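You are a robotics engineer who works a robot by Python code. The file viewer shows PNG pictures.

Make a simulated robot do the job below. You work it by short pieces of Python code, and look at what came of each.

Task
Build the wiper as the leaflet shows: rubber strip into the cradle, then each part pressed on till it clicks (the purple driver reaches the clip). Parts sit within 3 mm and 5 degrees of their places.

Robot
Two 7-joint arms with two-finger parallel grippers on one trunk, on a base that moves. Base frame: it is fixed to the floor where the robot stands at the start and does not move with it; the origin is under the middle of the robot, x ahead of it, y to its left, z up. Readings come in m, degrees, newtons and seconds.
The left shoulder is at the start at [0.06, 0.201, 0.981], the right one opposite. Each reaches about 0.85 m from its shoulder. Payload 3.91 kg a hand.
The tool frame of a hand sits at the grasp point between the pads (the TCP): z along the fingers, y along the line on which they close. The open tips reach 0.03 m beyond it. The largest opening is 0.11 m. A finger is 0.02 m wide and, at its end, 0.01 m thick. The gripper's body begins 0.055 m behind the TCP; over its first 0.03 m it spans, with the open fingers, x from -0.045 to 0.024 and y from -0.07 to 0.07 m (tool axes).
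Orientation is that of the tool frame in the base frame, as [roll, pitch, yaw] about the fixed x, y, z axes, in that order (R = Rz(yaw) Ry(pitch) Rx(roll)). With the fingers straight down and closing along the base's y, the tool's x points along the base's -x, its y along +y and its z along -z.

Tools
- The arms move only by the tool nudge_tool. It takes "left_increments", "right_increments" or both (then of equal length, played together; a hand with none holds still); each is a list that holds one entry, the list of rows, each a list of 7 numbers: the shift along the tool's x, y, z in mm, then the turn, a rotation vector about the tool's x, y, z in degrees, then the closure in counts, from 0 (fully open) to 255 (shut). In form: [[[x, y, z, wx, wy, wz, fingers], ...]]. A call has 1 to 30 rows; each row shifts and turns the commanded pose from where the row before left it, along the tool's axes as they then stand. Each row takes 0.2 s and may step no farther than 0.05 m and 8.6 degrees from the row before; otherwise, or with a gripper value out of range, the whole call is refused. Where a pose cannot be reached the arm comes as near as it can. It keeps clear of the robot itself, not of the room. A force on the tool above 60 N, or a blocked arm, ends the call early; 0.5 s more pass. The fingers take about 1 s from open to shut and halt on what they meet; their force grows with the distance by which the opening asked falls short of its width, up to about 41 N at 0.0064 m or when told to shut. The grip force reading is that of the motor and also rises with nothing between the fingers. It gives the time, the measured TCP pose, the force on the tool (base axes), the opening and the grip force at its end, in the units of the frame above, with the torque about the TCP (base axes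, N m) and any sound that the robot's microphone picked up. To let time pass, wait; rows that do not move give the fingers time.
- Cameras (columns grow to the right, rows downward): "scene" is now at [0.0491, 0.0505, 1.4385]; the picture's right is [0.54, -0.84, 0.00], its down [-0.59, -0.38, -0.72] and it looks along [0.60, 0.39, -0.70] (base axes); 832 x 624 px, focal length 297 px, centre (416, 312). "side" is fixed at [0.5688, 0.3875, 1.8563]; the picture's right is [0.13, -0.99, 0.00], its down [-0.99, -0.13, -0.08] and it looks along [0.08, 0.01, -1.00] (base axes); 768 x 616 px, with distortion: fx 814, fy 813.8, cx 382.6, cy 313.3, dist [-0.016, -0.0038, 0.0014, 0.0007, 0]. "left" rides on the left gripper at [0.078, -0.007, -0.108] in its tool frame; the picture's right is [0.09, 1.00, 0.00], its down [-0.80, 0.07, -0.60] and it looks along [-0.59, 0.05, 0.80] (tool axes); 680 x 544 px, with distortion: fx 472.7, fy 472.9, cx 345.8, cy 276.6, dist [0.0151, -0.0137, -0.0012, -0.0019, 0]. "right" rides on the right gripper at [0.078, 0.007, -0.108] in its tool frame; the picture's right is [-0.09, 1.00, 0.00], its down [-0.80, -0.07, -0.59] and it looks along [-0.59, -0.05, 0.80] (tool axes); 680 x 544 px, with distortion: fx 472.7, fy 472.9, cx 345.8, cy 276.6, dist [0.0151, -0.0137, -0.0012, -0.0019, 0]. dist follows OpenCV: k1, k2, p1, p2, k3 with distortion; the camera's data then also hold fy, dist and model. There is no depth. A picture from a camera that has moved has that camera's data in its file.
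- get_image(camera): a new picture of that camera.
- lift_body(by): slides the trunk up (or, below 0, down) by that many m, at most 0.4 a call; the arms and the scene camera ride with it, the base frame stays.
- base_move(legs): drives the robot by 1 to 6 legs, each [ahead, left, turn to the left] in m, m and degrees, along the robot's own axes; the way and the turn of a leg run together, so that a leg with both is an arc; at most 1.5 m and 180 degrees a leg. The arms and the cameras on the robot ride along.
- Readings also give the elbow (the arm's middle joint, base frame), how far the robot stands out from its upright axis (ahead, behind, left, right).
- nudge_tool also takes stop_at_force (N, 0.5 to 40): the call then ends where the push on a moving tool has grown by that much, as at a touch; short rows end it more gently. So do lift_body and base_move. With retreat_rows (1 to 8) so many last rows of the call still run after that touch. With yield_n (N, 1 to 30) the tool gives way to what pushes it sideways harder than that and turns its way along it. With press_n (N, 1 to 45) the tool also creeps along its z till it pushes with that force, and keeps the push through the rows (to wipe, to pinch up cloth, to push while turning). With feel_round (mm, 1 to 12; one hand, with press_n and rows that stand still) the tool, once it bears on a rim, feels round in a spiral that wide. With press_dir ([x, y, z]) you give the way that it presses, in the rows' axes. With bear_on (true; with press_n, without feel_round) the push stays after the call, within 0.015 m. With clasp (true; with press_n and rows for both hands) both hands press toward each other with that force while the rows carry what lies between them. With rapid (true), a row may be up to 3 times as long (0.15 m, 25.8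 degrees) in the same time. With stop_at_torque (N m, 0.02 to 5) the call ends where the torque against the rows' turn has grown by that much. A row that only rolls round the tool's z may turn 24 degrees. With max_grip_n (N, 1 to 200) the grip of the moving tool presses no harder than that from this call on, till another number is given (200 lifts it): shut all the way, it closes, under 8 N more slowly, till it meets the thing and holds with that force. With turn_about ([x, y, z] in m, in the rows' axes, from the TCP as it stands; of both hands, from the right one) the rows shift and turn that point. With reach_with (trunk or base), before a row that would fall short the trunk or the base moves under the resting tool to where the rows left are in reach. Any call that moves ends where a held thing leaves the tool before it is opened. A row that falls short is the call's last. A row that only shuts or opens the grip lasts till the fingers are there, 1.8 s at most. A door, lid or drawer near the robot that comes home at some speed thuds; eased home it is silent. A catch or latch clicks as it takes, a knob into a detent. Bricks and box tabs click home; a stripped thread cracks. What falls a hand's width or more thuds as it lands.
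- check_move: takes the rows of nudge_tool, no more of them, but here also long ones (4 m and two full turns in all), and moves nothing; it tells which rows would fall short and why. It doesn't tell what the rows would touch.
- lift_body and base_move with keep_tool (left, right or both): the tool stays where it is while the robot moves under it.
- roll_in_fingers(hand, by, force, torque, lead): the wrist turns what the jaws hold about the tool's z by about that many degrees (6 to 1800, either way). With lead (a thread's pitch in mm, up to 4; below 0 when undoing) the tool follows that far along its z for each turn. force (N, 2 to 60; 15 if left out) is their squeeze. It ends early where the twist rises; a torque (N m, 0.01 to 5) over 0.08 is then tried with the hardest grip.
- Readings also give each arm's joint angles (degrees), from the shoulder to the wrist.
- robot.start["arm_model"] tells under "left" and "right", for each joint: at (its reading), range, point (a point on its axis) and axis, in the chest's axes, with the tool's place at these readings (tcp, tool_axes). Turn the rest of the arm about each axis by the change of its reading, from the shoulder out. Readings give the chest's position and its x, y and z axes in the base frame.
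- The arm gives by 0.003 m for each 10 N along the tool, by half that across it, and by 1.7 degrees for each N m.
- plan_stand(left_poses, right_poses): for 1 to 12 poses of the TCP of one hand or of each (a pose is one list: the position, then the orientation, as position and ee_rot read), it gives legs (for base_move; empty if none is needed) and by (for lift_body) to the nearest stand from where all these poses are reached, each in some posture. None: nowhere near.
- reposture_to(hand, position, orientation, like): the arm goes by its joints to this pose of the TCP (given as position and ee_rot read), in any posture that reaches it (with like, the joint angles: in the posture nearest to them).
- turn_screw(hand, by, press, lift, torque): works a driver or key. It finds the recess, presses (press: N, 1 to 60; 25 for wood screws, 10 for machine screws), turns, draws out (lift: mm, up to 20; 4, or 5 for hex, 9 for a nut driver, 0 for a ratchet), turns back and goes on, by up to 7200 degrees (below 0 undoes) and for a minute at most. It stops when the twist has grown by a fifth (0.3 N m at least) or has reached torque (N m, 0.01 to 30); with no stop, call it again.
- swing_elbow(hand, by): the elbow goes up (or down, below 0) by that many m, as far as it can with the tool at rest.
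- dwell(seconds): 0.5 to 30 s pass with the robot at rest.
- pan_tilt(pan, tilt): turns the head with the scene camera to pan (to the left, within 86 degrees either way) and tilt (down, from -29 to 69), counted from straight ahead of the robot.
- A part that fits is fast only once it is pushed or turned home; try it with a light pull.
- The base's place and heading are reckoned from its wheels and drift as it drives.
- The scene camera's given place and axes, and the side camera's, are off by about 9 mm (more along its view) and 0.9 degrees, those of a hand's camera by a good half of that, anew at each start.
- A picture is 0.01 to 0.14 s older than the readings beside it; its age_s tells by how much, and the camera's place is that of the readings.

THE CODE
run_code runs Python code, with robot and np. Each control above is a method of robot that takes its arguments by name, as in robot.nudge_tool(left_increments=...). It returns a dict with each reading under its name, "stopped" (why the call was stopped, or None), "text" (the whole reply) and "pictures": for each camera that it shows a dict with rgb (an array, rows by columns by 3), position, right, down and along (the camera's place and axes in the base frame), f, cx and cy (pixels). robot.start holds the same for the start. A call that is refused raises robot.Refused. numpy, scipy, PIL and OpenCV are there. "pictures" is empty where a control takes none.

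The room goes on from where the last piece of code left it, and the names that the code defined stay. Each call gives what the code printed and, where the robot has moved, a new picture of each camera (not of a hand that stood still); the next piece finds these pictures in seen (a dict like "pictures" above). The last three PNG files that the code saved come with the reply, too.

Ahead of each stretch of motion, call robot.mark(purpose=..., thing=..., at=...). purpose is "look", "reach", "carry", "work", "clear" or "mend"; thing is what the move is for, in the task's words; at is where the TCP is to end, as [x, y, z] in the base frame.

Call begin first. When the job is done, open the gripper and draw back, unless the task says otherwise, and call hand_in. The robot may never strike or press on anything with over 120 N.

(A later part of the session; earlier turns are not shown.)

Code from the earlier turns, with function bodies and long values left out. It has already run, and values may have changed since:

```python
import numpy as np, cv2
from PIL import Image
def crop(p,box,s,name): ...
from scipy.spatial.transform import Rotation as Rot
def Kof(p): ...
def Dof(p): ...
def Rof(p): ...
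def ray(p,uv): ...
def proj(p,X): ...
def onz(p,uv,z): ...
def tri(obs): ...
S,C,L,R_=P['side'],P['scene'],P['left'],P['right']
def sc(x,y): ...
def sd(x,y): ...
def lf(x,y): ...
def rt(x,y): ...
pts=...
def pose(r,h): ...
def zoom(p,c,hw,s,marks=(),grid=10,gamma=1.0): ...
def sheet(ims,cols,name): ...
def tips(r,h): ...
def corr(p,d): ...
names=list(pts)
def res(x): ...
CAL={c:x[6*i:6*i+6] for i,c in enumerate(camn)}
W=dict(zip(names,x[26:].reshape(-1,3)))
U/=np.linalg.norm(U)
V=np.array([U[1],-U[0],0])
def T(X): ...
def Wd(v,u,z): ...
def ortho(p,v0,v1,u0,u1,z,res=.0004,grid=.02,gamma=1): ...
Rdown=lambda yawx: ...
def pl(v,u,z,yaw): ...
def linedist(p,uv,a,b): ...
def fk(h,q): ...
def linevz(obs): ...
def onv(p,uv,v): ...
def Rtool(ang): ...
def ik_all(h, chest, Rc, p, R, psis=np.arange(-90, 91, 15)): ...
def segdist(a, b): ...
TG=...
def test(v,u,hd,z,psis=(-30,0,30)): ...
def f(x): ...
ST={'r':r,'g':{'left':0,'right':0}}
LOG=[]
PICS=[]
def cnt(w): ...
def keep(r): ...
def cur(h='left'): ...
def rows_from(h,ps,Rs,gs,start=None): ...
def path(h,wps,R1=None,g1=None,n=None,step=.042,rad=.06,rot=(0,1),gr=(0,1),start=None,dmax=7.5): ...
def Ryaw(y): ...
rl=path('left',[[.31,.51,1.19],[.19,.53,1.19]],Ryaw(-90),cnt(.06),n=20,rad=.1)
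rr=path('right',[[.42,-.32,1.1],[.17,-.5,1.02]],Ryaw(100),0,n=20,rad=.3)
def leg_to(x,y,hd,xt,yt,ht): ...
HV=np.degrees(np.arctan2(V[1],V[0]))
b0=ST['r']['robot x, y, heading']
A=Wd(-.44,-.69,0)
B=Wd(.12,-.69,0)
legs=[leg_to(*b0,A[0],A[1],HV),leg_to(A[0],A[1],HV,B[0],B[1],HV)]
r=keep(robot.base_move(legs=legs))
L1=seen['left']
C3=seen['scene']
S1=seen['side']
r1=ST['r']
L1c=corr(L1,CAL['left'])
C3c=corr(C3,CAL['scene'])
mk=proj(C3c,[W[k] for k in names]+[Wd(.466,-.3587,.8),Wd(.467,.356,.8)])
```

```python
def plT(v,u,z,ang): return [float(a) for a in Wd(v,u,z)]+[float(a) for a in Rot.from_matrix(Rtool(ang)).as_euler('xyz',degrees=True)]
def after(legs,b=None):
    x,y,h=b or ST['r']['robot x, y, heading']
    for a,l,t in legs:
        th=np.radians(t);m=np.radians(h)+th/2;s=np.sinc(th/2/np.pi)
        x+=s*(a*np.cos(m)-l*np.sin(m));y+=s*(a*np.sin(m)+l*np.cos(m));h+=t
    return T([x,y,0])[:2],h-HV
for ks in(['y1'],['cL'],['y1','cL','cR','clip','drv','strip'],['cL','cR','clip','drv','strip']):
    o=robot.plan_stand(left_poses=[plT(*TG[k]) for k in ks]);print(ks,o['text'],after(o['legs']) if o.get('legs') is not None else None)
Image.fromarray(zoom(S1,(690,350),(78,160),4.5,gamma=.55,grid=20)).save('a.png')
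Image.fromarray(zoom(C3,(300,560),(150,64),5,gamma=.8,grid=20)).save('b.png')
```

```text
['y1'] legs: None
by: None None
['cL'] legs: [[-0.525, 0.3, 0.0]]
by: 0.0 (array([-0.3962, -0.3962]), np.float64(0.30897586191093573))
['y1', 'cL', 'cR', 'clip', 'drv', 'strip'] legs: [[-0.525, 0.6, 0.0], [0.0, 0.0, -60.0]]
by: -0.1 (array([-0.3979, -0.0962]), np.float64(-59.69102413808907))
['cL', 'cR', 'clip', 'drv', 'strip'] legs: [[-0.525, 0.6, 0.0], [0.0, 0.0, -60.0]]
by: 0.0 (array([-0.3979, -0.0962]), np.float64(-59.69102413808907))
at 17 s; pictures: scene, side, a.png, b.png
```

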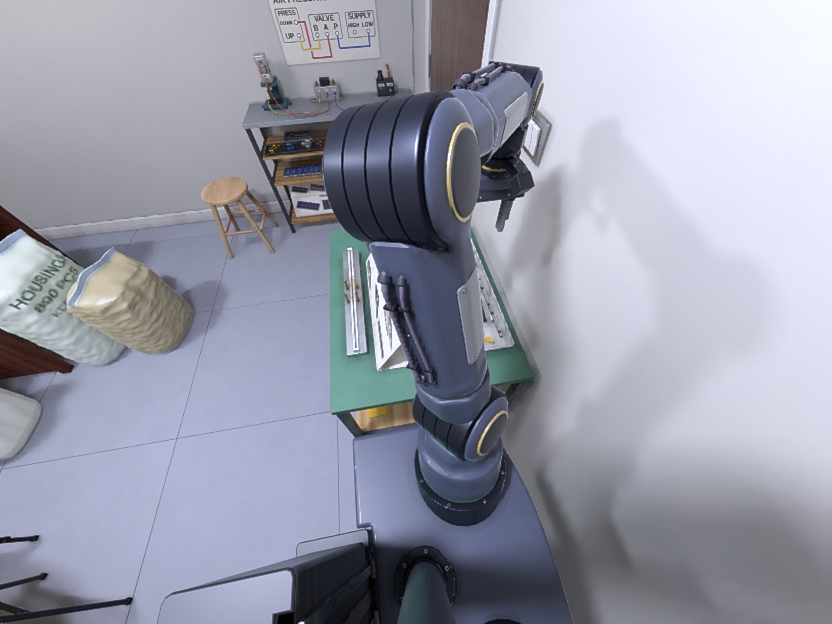

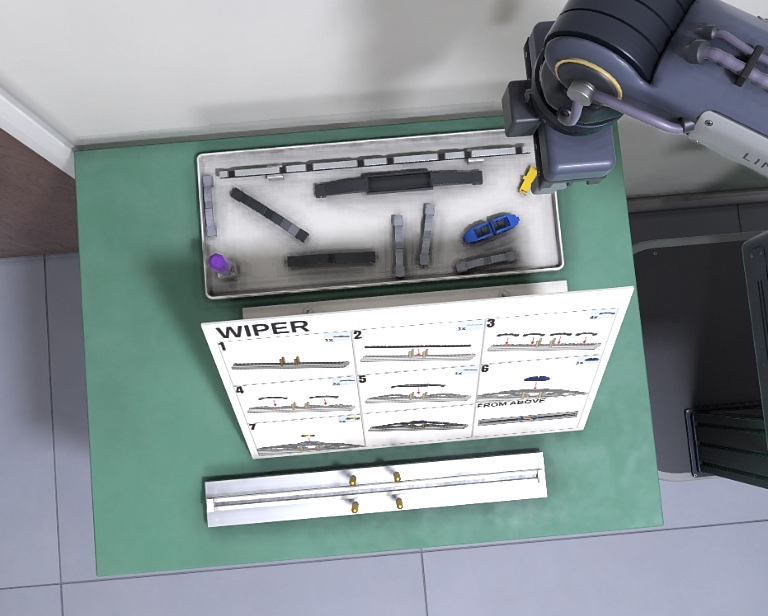

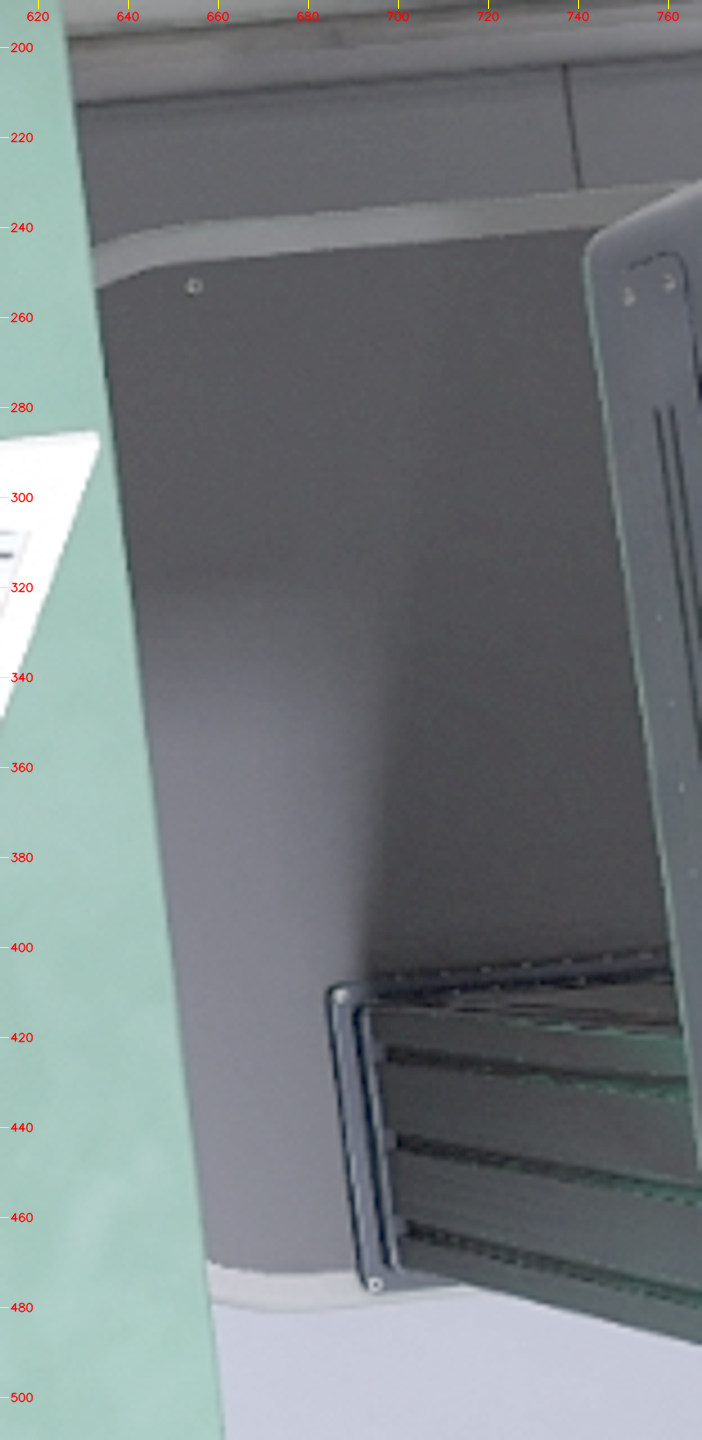

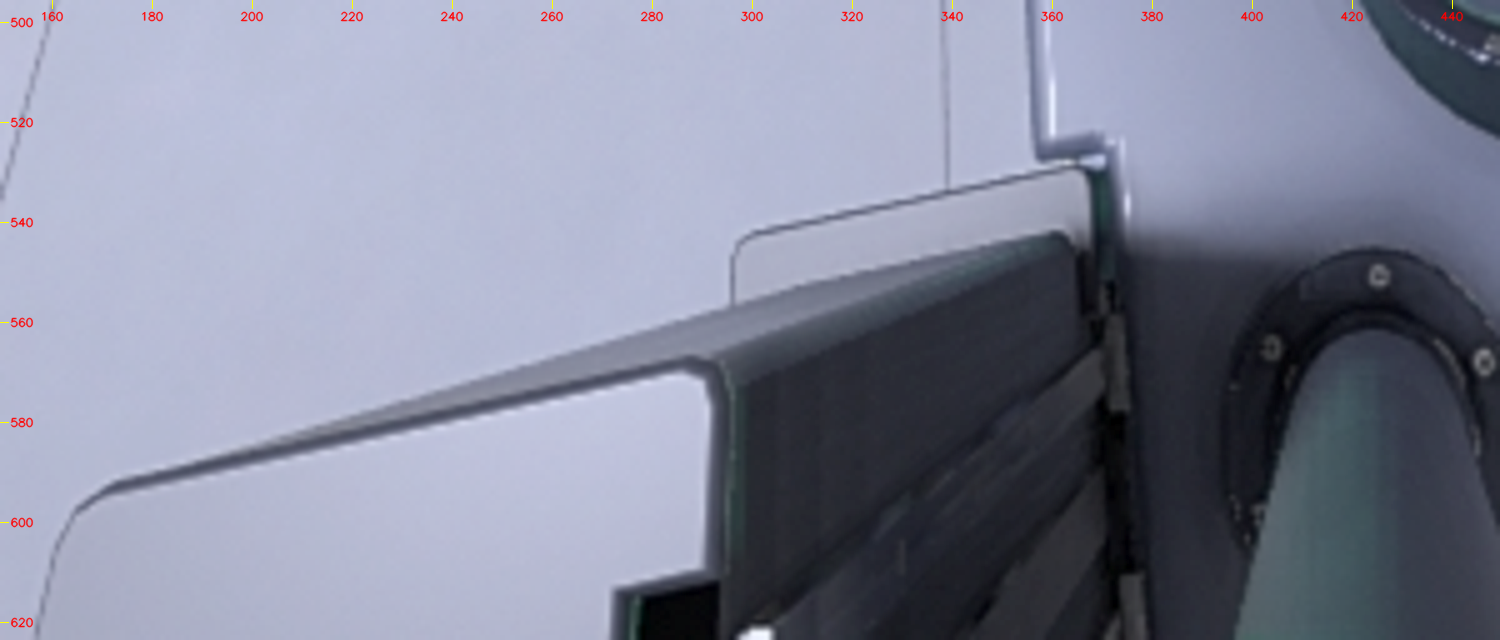

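```python
b0=ST['r']['robot x, y, heading'];B=Wd(.160,-.638,0)
legs=[leg_to(*b0,B[0],B[1],HV+6)];print(legs)
robot.mark(purpose="reach",thing="rubber strip",at=[float(a) for a in Wd(.295,-.09,1.19)])
r=keep(robot.base_move(legs=legs));print(r['text'])
print(T(np.r_[r['robot x, y, heading'][:2],0]),T(r['left_position']))
```

```text
[[0.03264378875975307, 0.053704786959973945, 5.691024138089066]]
time_s: 18.8
left_position: [0.753, 0.3472, 1.1911]
left_ee_rot: [-180.0, 0.1, -71.3]
left_ft_force: [0.7, -0.8, -0.1]
left_wrist_torque: [0.0, 0.01, -0.03]
left_width: 0.0601
left_finger_force: 0.0
left_joint angles: [35.3, -11.2, -18.6, 92.8, -15.4, 81.4, 35.9]
left_elbow: [0.6621, 0.051, 1.4425]
right_position: [1.0685, -0.6354, 1.0199]
right_ee_rot: [179.9, 0.1, 119.1]
right_ft_force: [-0.6, 0.0, 0.3]
right_wrist_torque: [-0.02, 0.02, 0.0]
right_width: 0.1101
right_finger_force: 0.1
right_joint angles: [21.5, -2.9, -43.2, 117.7, -14.0, 46.8, 22.7]
right_elbow: [0.8876, -0.4933, 1.4373]
trunk travel left (down, up): [-0.563, 0.027]
robot x, y, heading: [0.7455, -0.2148, 18.9]
stands out: [0.287, 0.287, 0.582, 0.558]
chest position: [0.7442, -0.2135, 1.1186]
chest axes: [[0.9467, 0.3221, -0.0005], [-0.3221, 0.9467, -0.0003], [0.0003, 0.0005, 1.0]]
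head pan, tilt: [79.9, 55.0]
[ 0.1596 -0.6373  0.    ] [ 0.2933 -0.0914  1.1911]
at 19 s; pictures: scene, right, left, side
```

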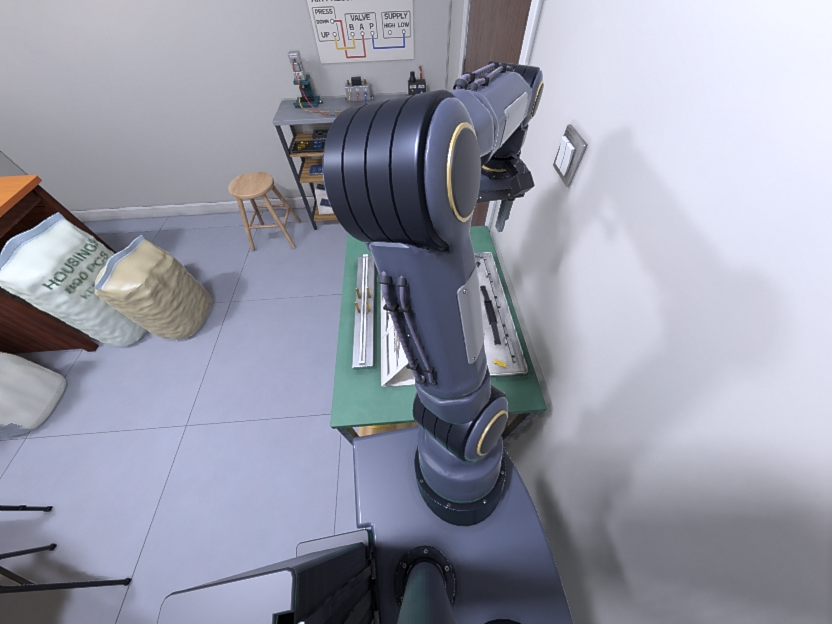

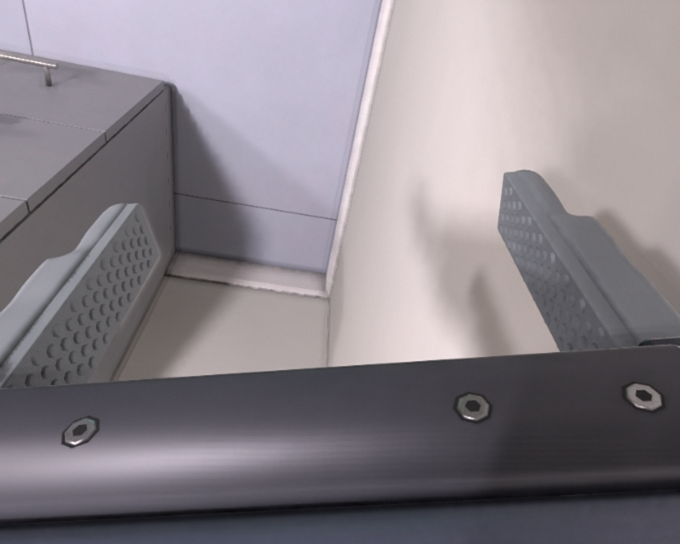

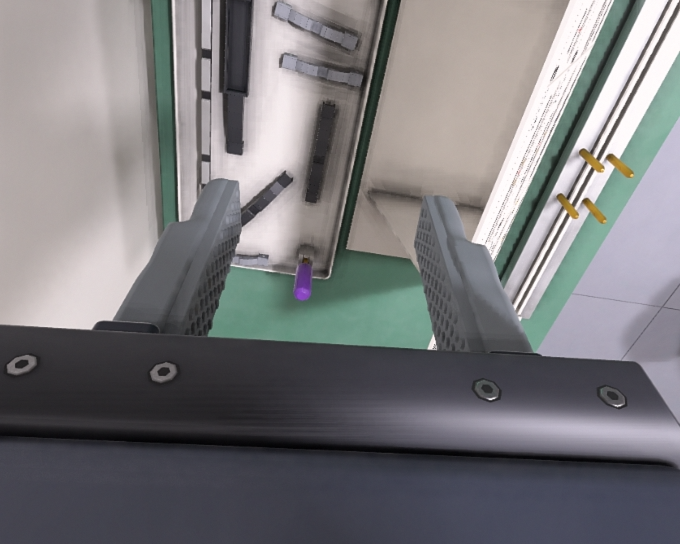

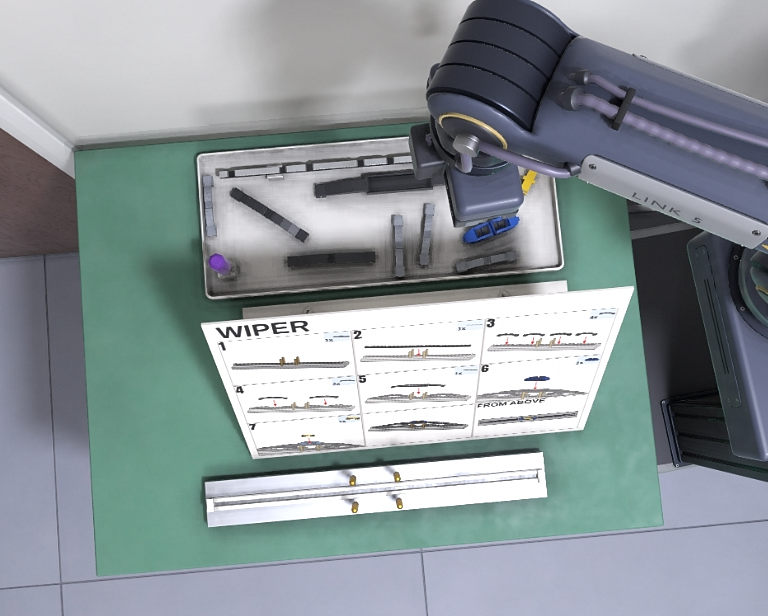

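```python
def snap(tag,r=None):
    r=r or ST['r'];p=r['pictures'].get('left') if r.get('pictures') else None
    if p is None:
        g=robot.get_image(camera='left');p=g['pictures']['left']
    PICS.append({'tag':tag,'p':p,'pose':pose(r,'left'),'w':r['left_width']});return p
def show(r=None):
    r=r or ST['r'];p,R=pose(r,'left');x=R[:,0];z=R[:,2]
    print('t',r['time_s'],'vuz mm',(T(p)*1000).round(1),'ang %.2f'%np.degrees(np.arctan2(x@U,x@V)),'lean v,u %.2f %.2f'%(np.degrees(z@V),np.degrees(z@U)),'F(v,u,z)',np.round([np.array(r['left_ft_force'])@V,np.array(r['left_ft_force'])@U,r['left_ft_force'][2]],1),'M',np.round([np.array(r['left_wrist_torque'])@V,np.array(r['left_wrist_torque'])@U,r['left_wrist_torque'][2]],2),'w',r['left_width'],'gf',r['left_finger_force'],'elbow',T(r['left_elbow']).round(3),'q',r['left_joint angles'],'chest z',r['chest position'][2],'stopped',r['stopped'])
    std=('time_s','left_','right_','trunk','robot x','stands','chest','head','left joints','right joints')
    for l in r['text'].split('\n'):
        if not l.startswith(std): print('   >>',l)
def run(rows,**kw):
    r=keep(robot.nudge_tool(left_increments=[rows],**kw));ST['g']['left']=rows[-1][6];show(r);return r
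def mark(purpose,thing,vuz): robot.mark(purpose=purpose,thing=thing,at=[round(float(a),4) for a in Wd(*vuz)])
PICS.append({'tag':'stand','p':seen['left'],'pose':cur(),'w':ST['r']['left_width']});S2=seen['side'];C4=seen['scene'];r2=ST['r']
mark('reach','rubber strip',(.415,-.035,.84))
rows=path('left',[Wd(.375,-.07,1.0)],Rtool(-90),cnt(.035),step=.035)
print(robot.check_move(left_increments=[rows])['text'])
r=run(rows);snap('in1')
```

```text
every row is in reach
t 21.8 vuz mm [ 375.5  -70.5 1000.2] ang -89.79 lean v,u -0.20 0.10 F(v,u,z) [-0.7 -0.3 -0.7] M [-0.   -0.01  0.  ] w 0.035 gf 0.0 elbow [ 0.244 -0.267  1.41 ] q [36.3, 13.7, -20.6, 101.9, -8.8, 48.7, 33.5] chest z 1.1186 stopped None
at 22 s; pictures: scene, left, side
```

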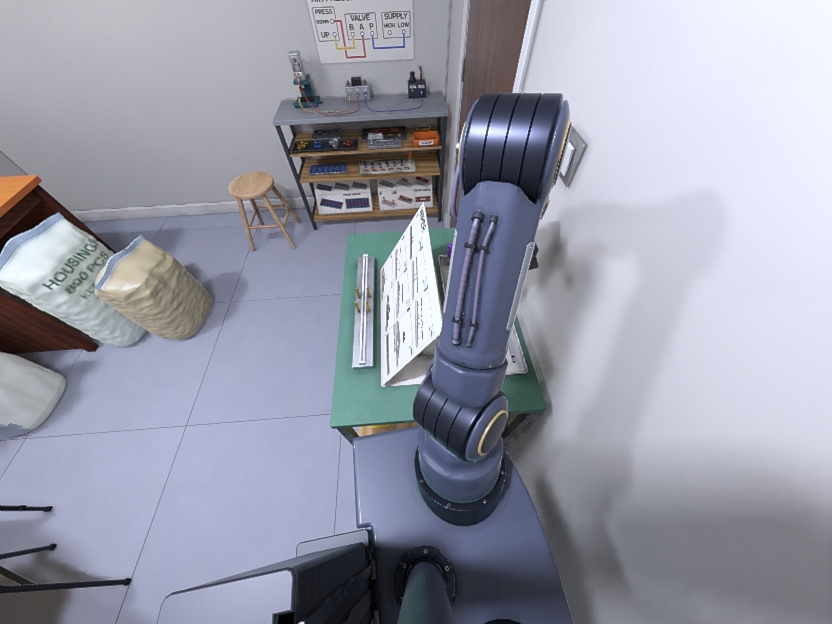

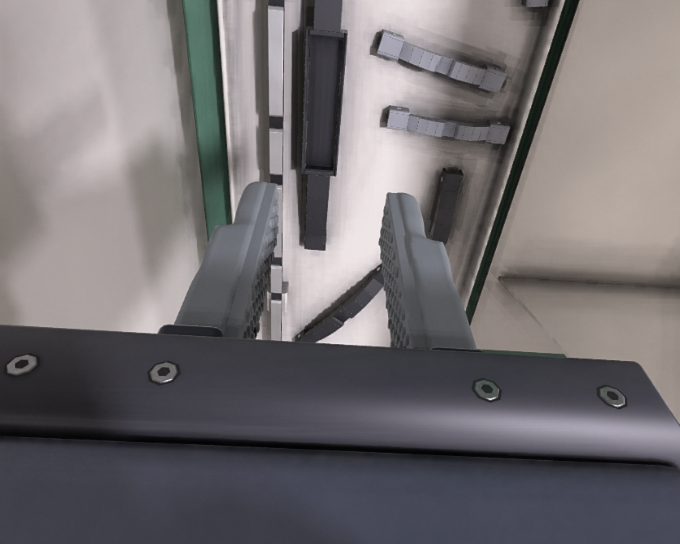

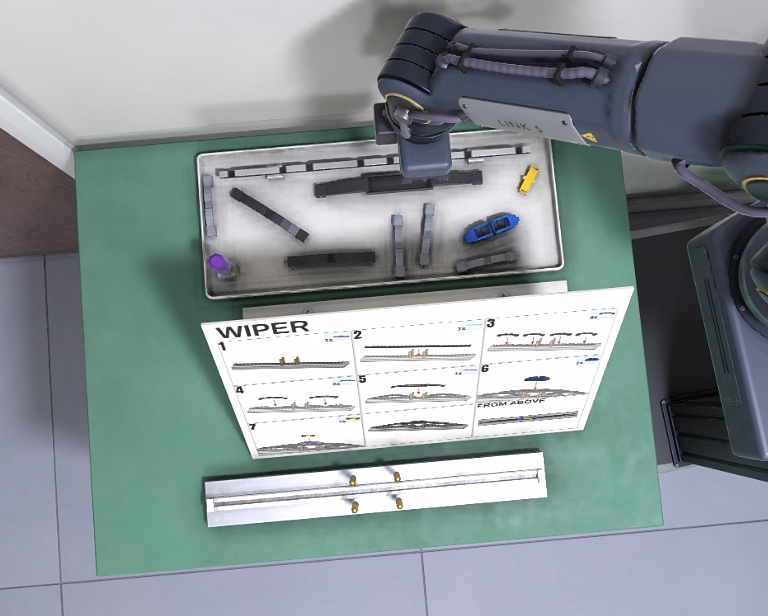

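```python
rows=path('left',[Wd(.412,-.036,.905)],Rtool(-90),cnt(.022),step=.025)
r=run(rows);snap('in2')
def cam(i): return corr(PICS[i]['p'],CAL['left'])
Image.fromarray(zoom(PICS[-2]['p'],(390,170),(150,170),4,grid=20,gamma=.8)).save('a.png')
Image.fromarray(zoom(PICS[-1]['p'],(400,170),(200,170),4,grid=20,gamma=.8)).save('b.png')
```

```text
t 23.7 vuz mm [413.6 -35.6 906.6] ang -90.19 lean v,u -0.10 -0.30 F(v,u,z) [-0.1  0.3  0.2] M [ 0.01 -0.02 -0.01] w 0.0221 gf 0.0 elbow [ 0.313 -0.21   1.348] q [41.2, 31.6, -18.3, 92.7, -2.6, 40.7, 30.3] chest z 1.1186 stopped None
at 24 s; pictures: scene, left, side, a.png, b.png
```

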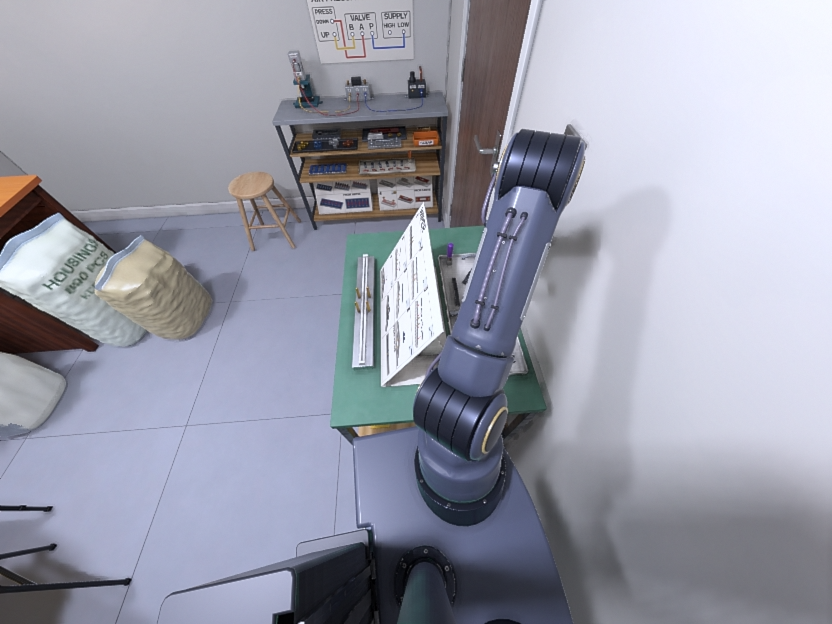

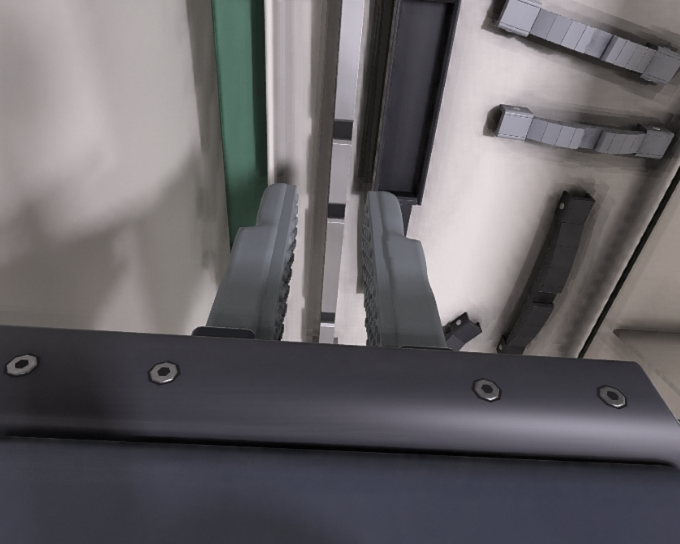

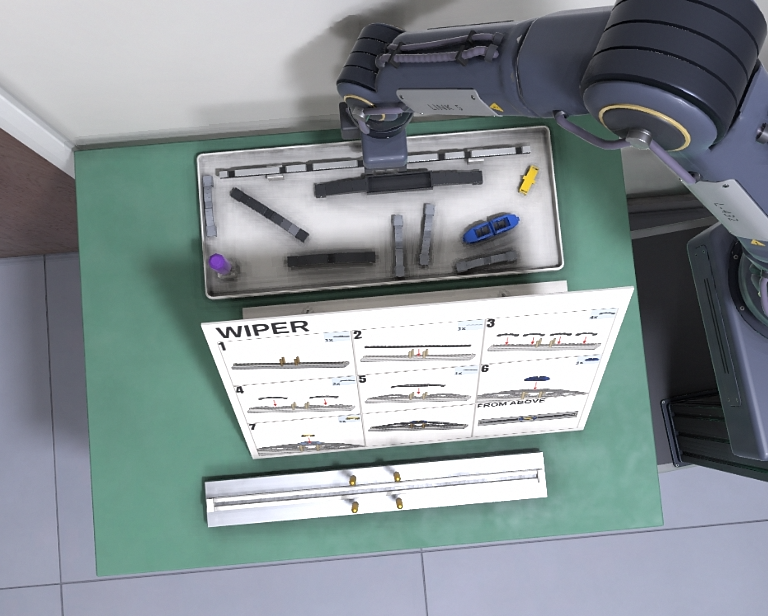

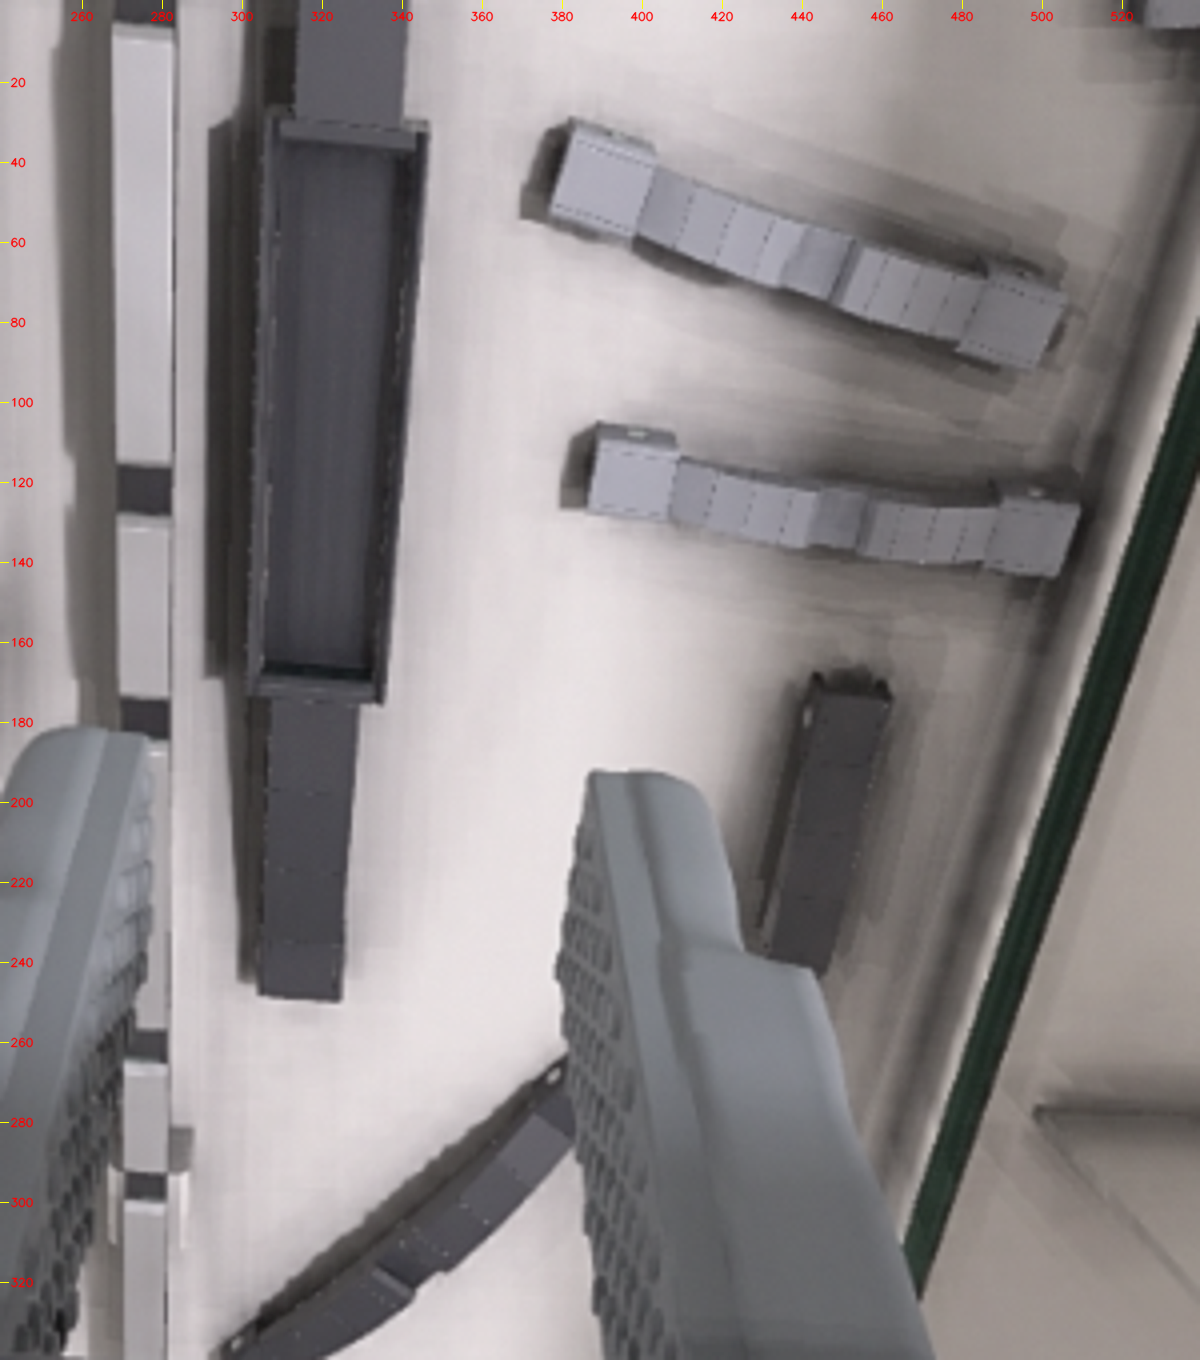

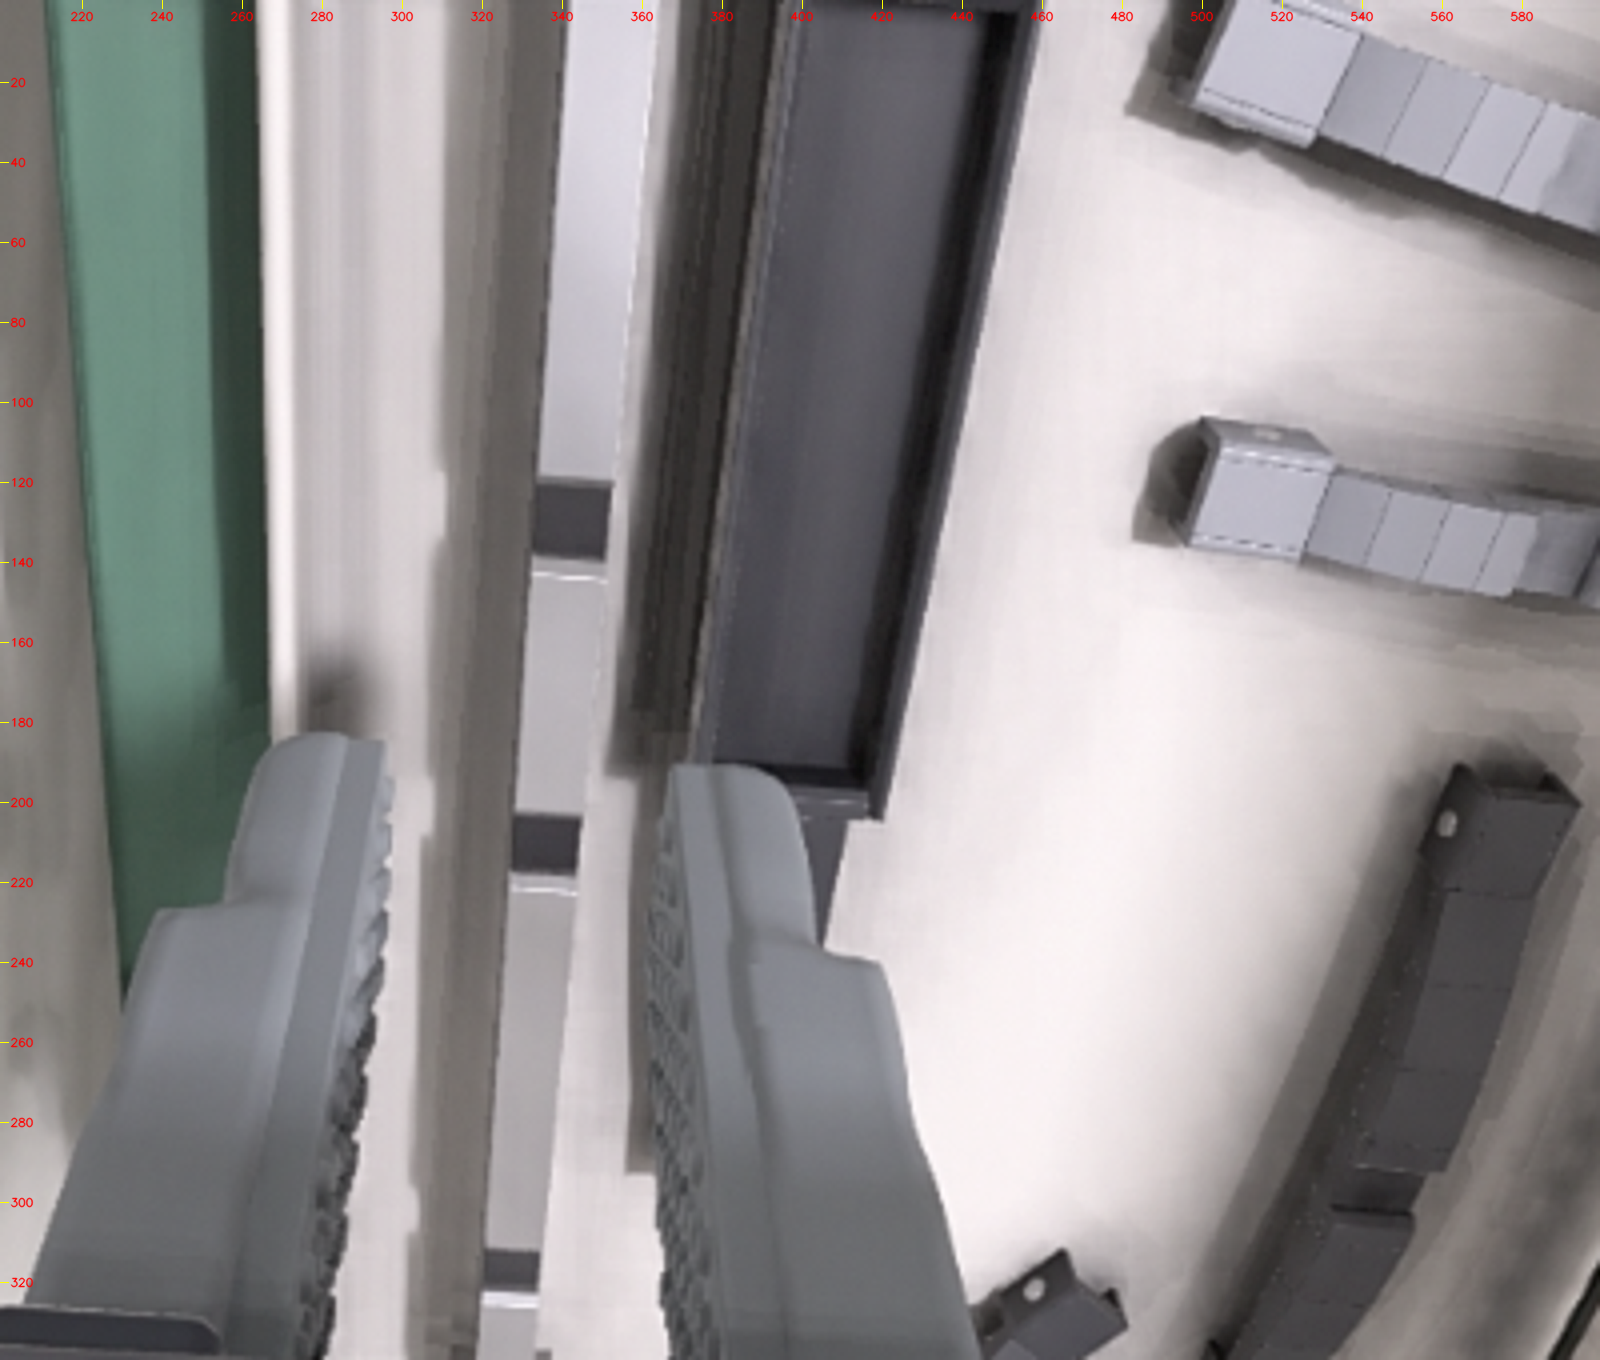

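```python
def zc(x0,y0,s): return lambda X,Y:(x0+X/s-.5,y0+Y/s-.5)
VIEWS={'S':('side',S,0),'C':('scene',C,0),'L0':('left',L,0),'R0':('right',R_,0),'L1':('left',L1,1),'stand':('left',PICS[0]['p'],2),'in1':('left',PICS[1]['p'],2),'in2':('left',PICS[2]['p'],2)}
OBS=[]
vn={id(S):'S',id(C):'C',id(L):'L0',id(R_):'R0'}
for k in names:
    for p,uv in pts[k]: OBS.append((k,vn[id(p)],uv,.7 if not k.startswith('table') else 1.5))
def add(view,f,d,sg=.5):
    for k,xy in d.items(): OBS.append((k,view,f(*xy) if f else xy,sg))
add('in1',zc(240,0,4),{'n4L':(117,464),'n4R':(172,466),'n5L':(120,699),'n5R':(170,701),'n6R':(168,1031),'brNR':(429,121),'brFR':(384,704),'brFL':(247,697),'breL':(258,995),'breR':(342,1001),'y2a':(588,512),'y2b':(1056,576),'y3a':(549,217),'y3b':(1034,369),'sBn':(893,697),'n7R':(167,1173)})
add('in2',zc(200,0,4),{'n4L':(537,478),'n4R':(612,481),'n5L':(513,812),'n5R':(581,815),'n6R':(540,1251),'brFR':(884,820),'y2a':(1186,546),'y3a':(1193,106),'sBn':(1580,803)})
add('L1',zc(180,0,4.2),{'n4L':(235,581),'n4R':(266,582),'n5L':(243,726),'n5R':(273,727),'n6R':(282,948),'n7R':(286,1048),'brNR':(411,380),'brFR':(408,729),'breL':(346,925),'breR':(403,928),'y2a':(534,608),'y2b':(836,651),'y3a':(492,432),'y3b':(802,528),'sBn':(743,724)},.6)
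add('L1',None,{'pin FL':(591.5,253),'pin FR':(612,210.7),'pin NL':(619.5,255),'pin NR':(641.5,213),'plate far right':(661,5.3),'plate near left':(556,341.5)},.8)
Image.fromarray(zoom(PICS[0]['p'],(595,190),(50,50),8,grid=10)).save('a.png')
Image.fromarray(zoom(PICS[0]['p'],(290,105),(100,105),6,grid=10,gamma=.8)).save('b.png')
Image.fromarray(zoom(S,(385,215),(85,70),9,grid=10,gamma=.7)).save('c.png')
```

```text
at 24 s; pictures: a.png, b.png, c.png
```

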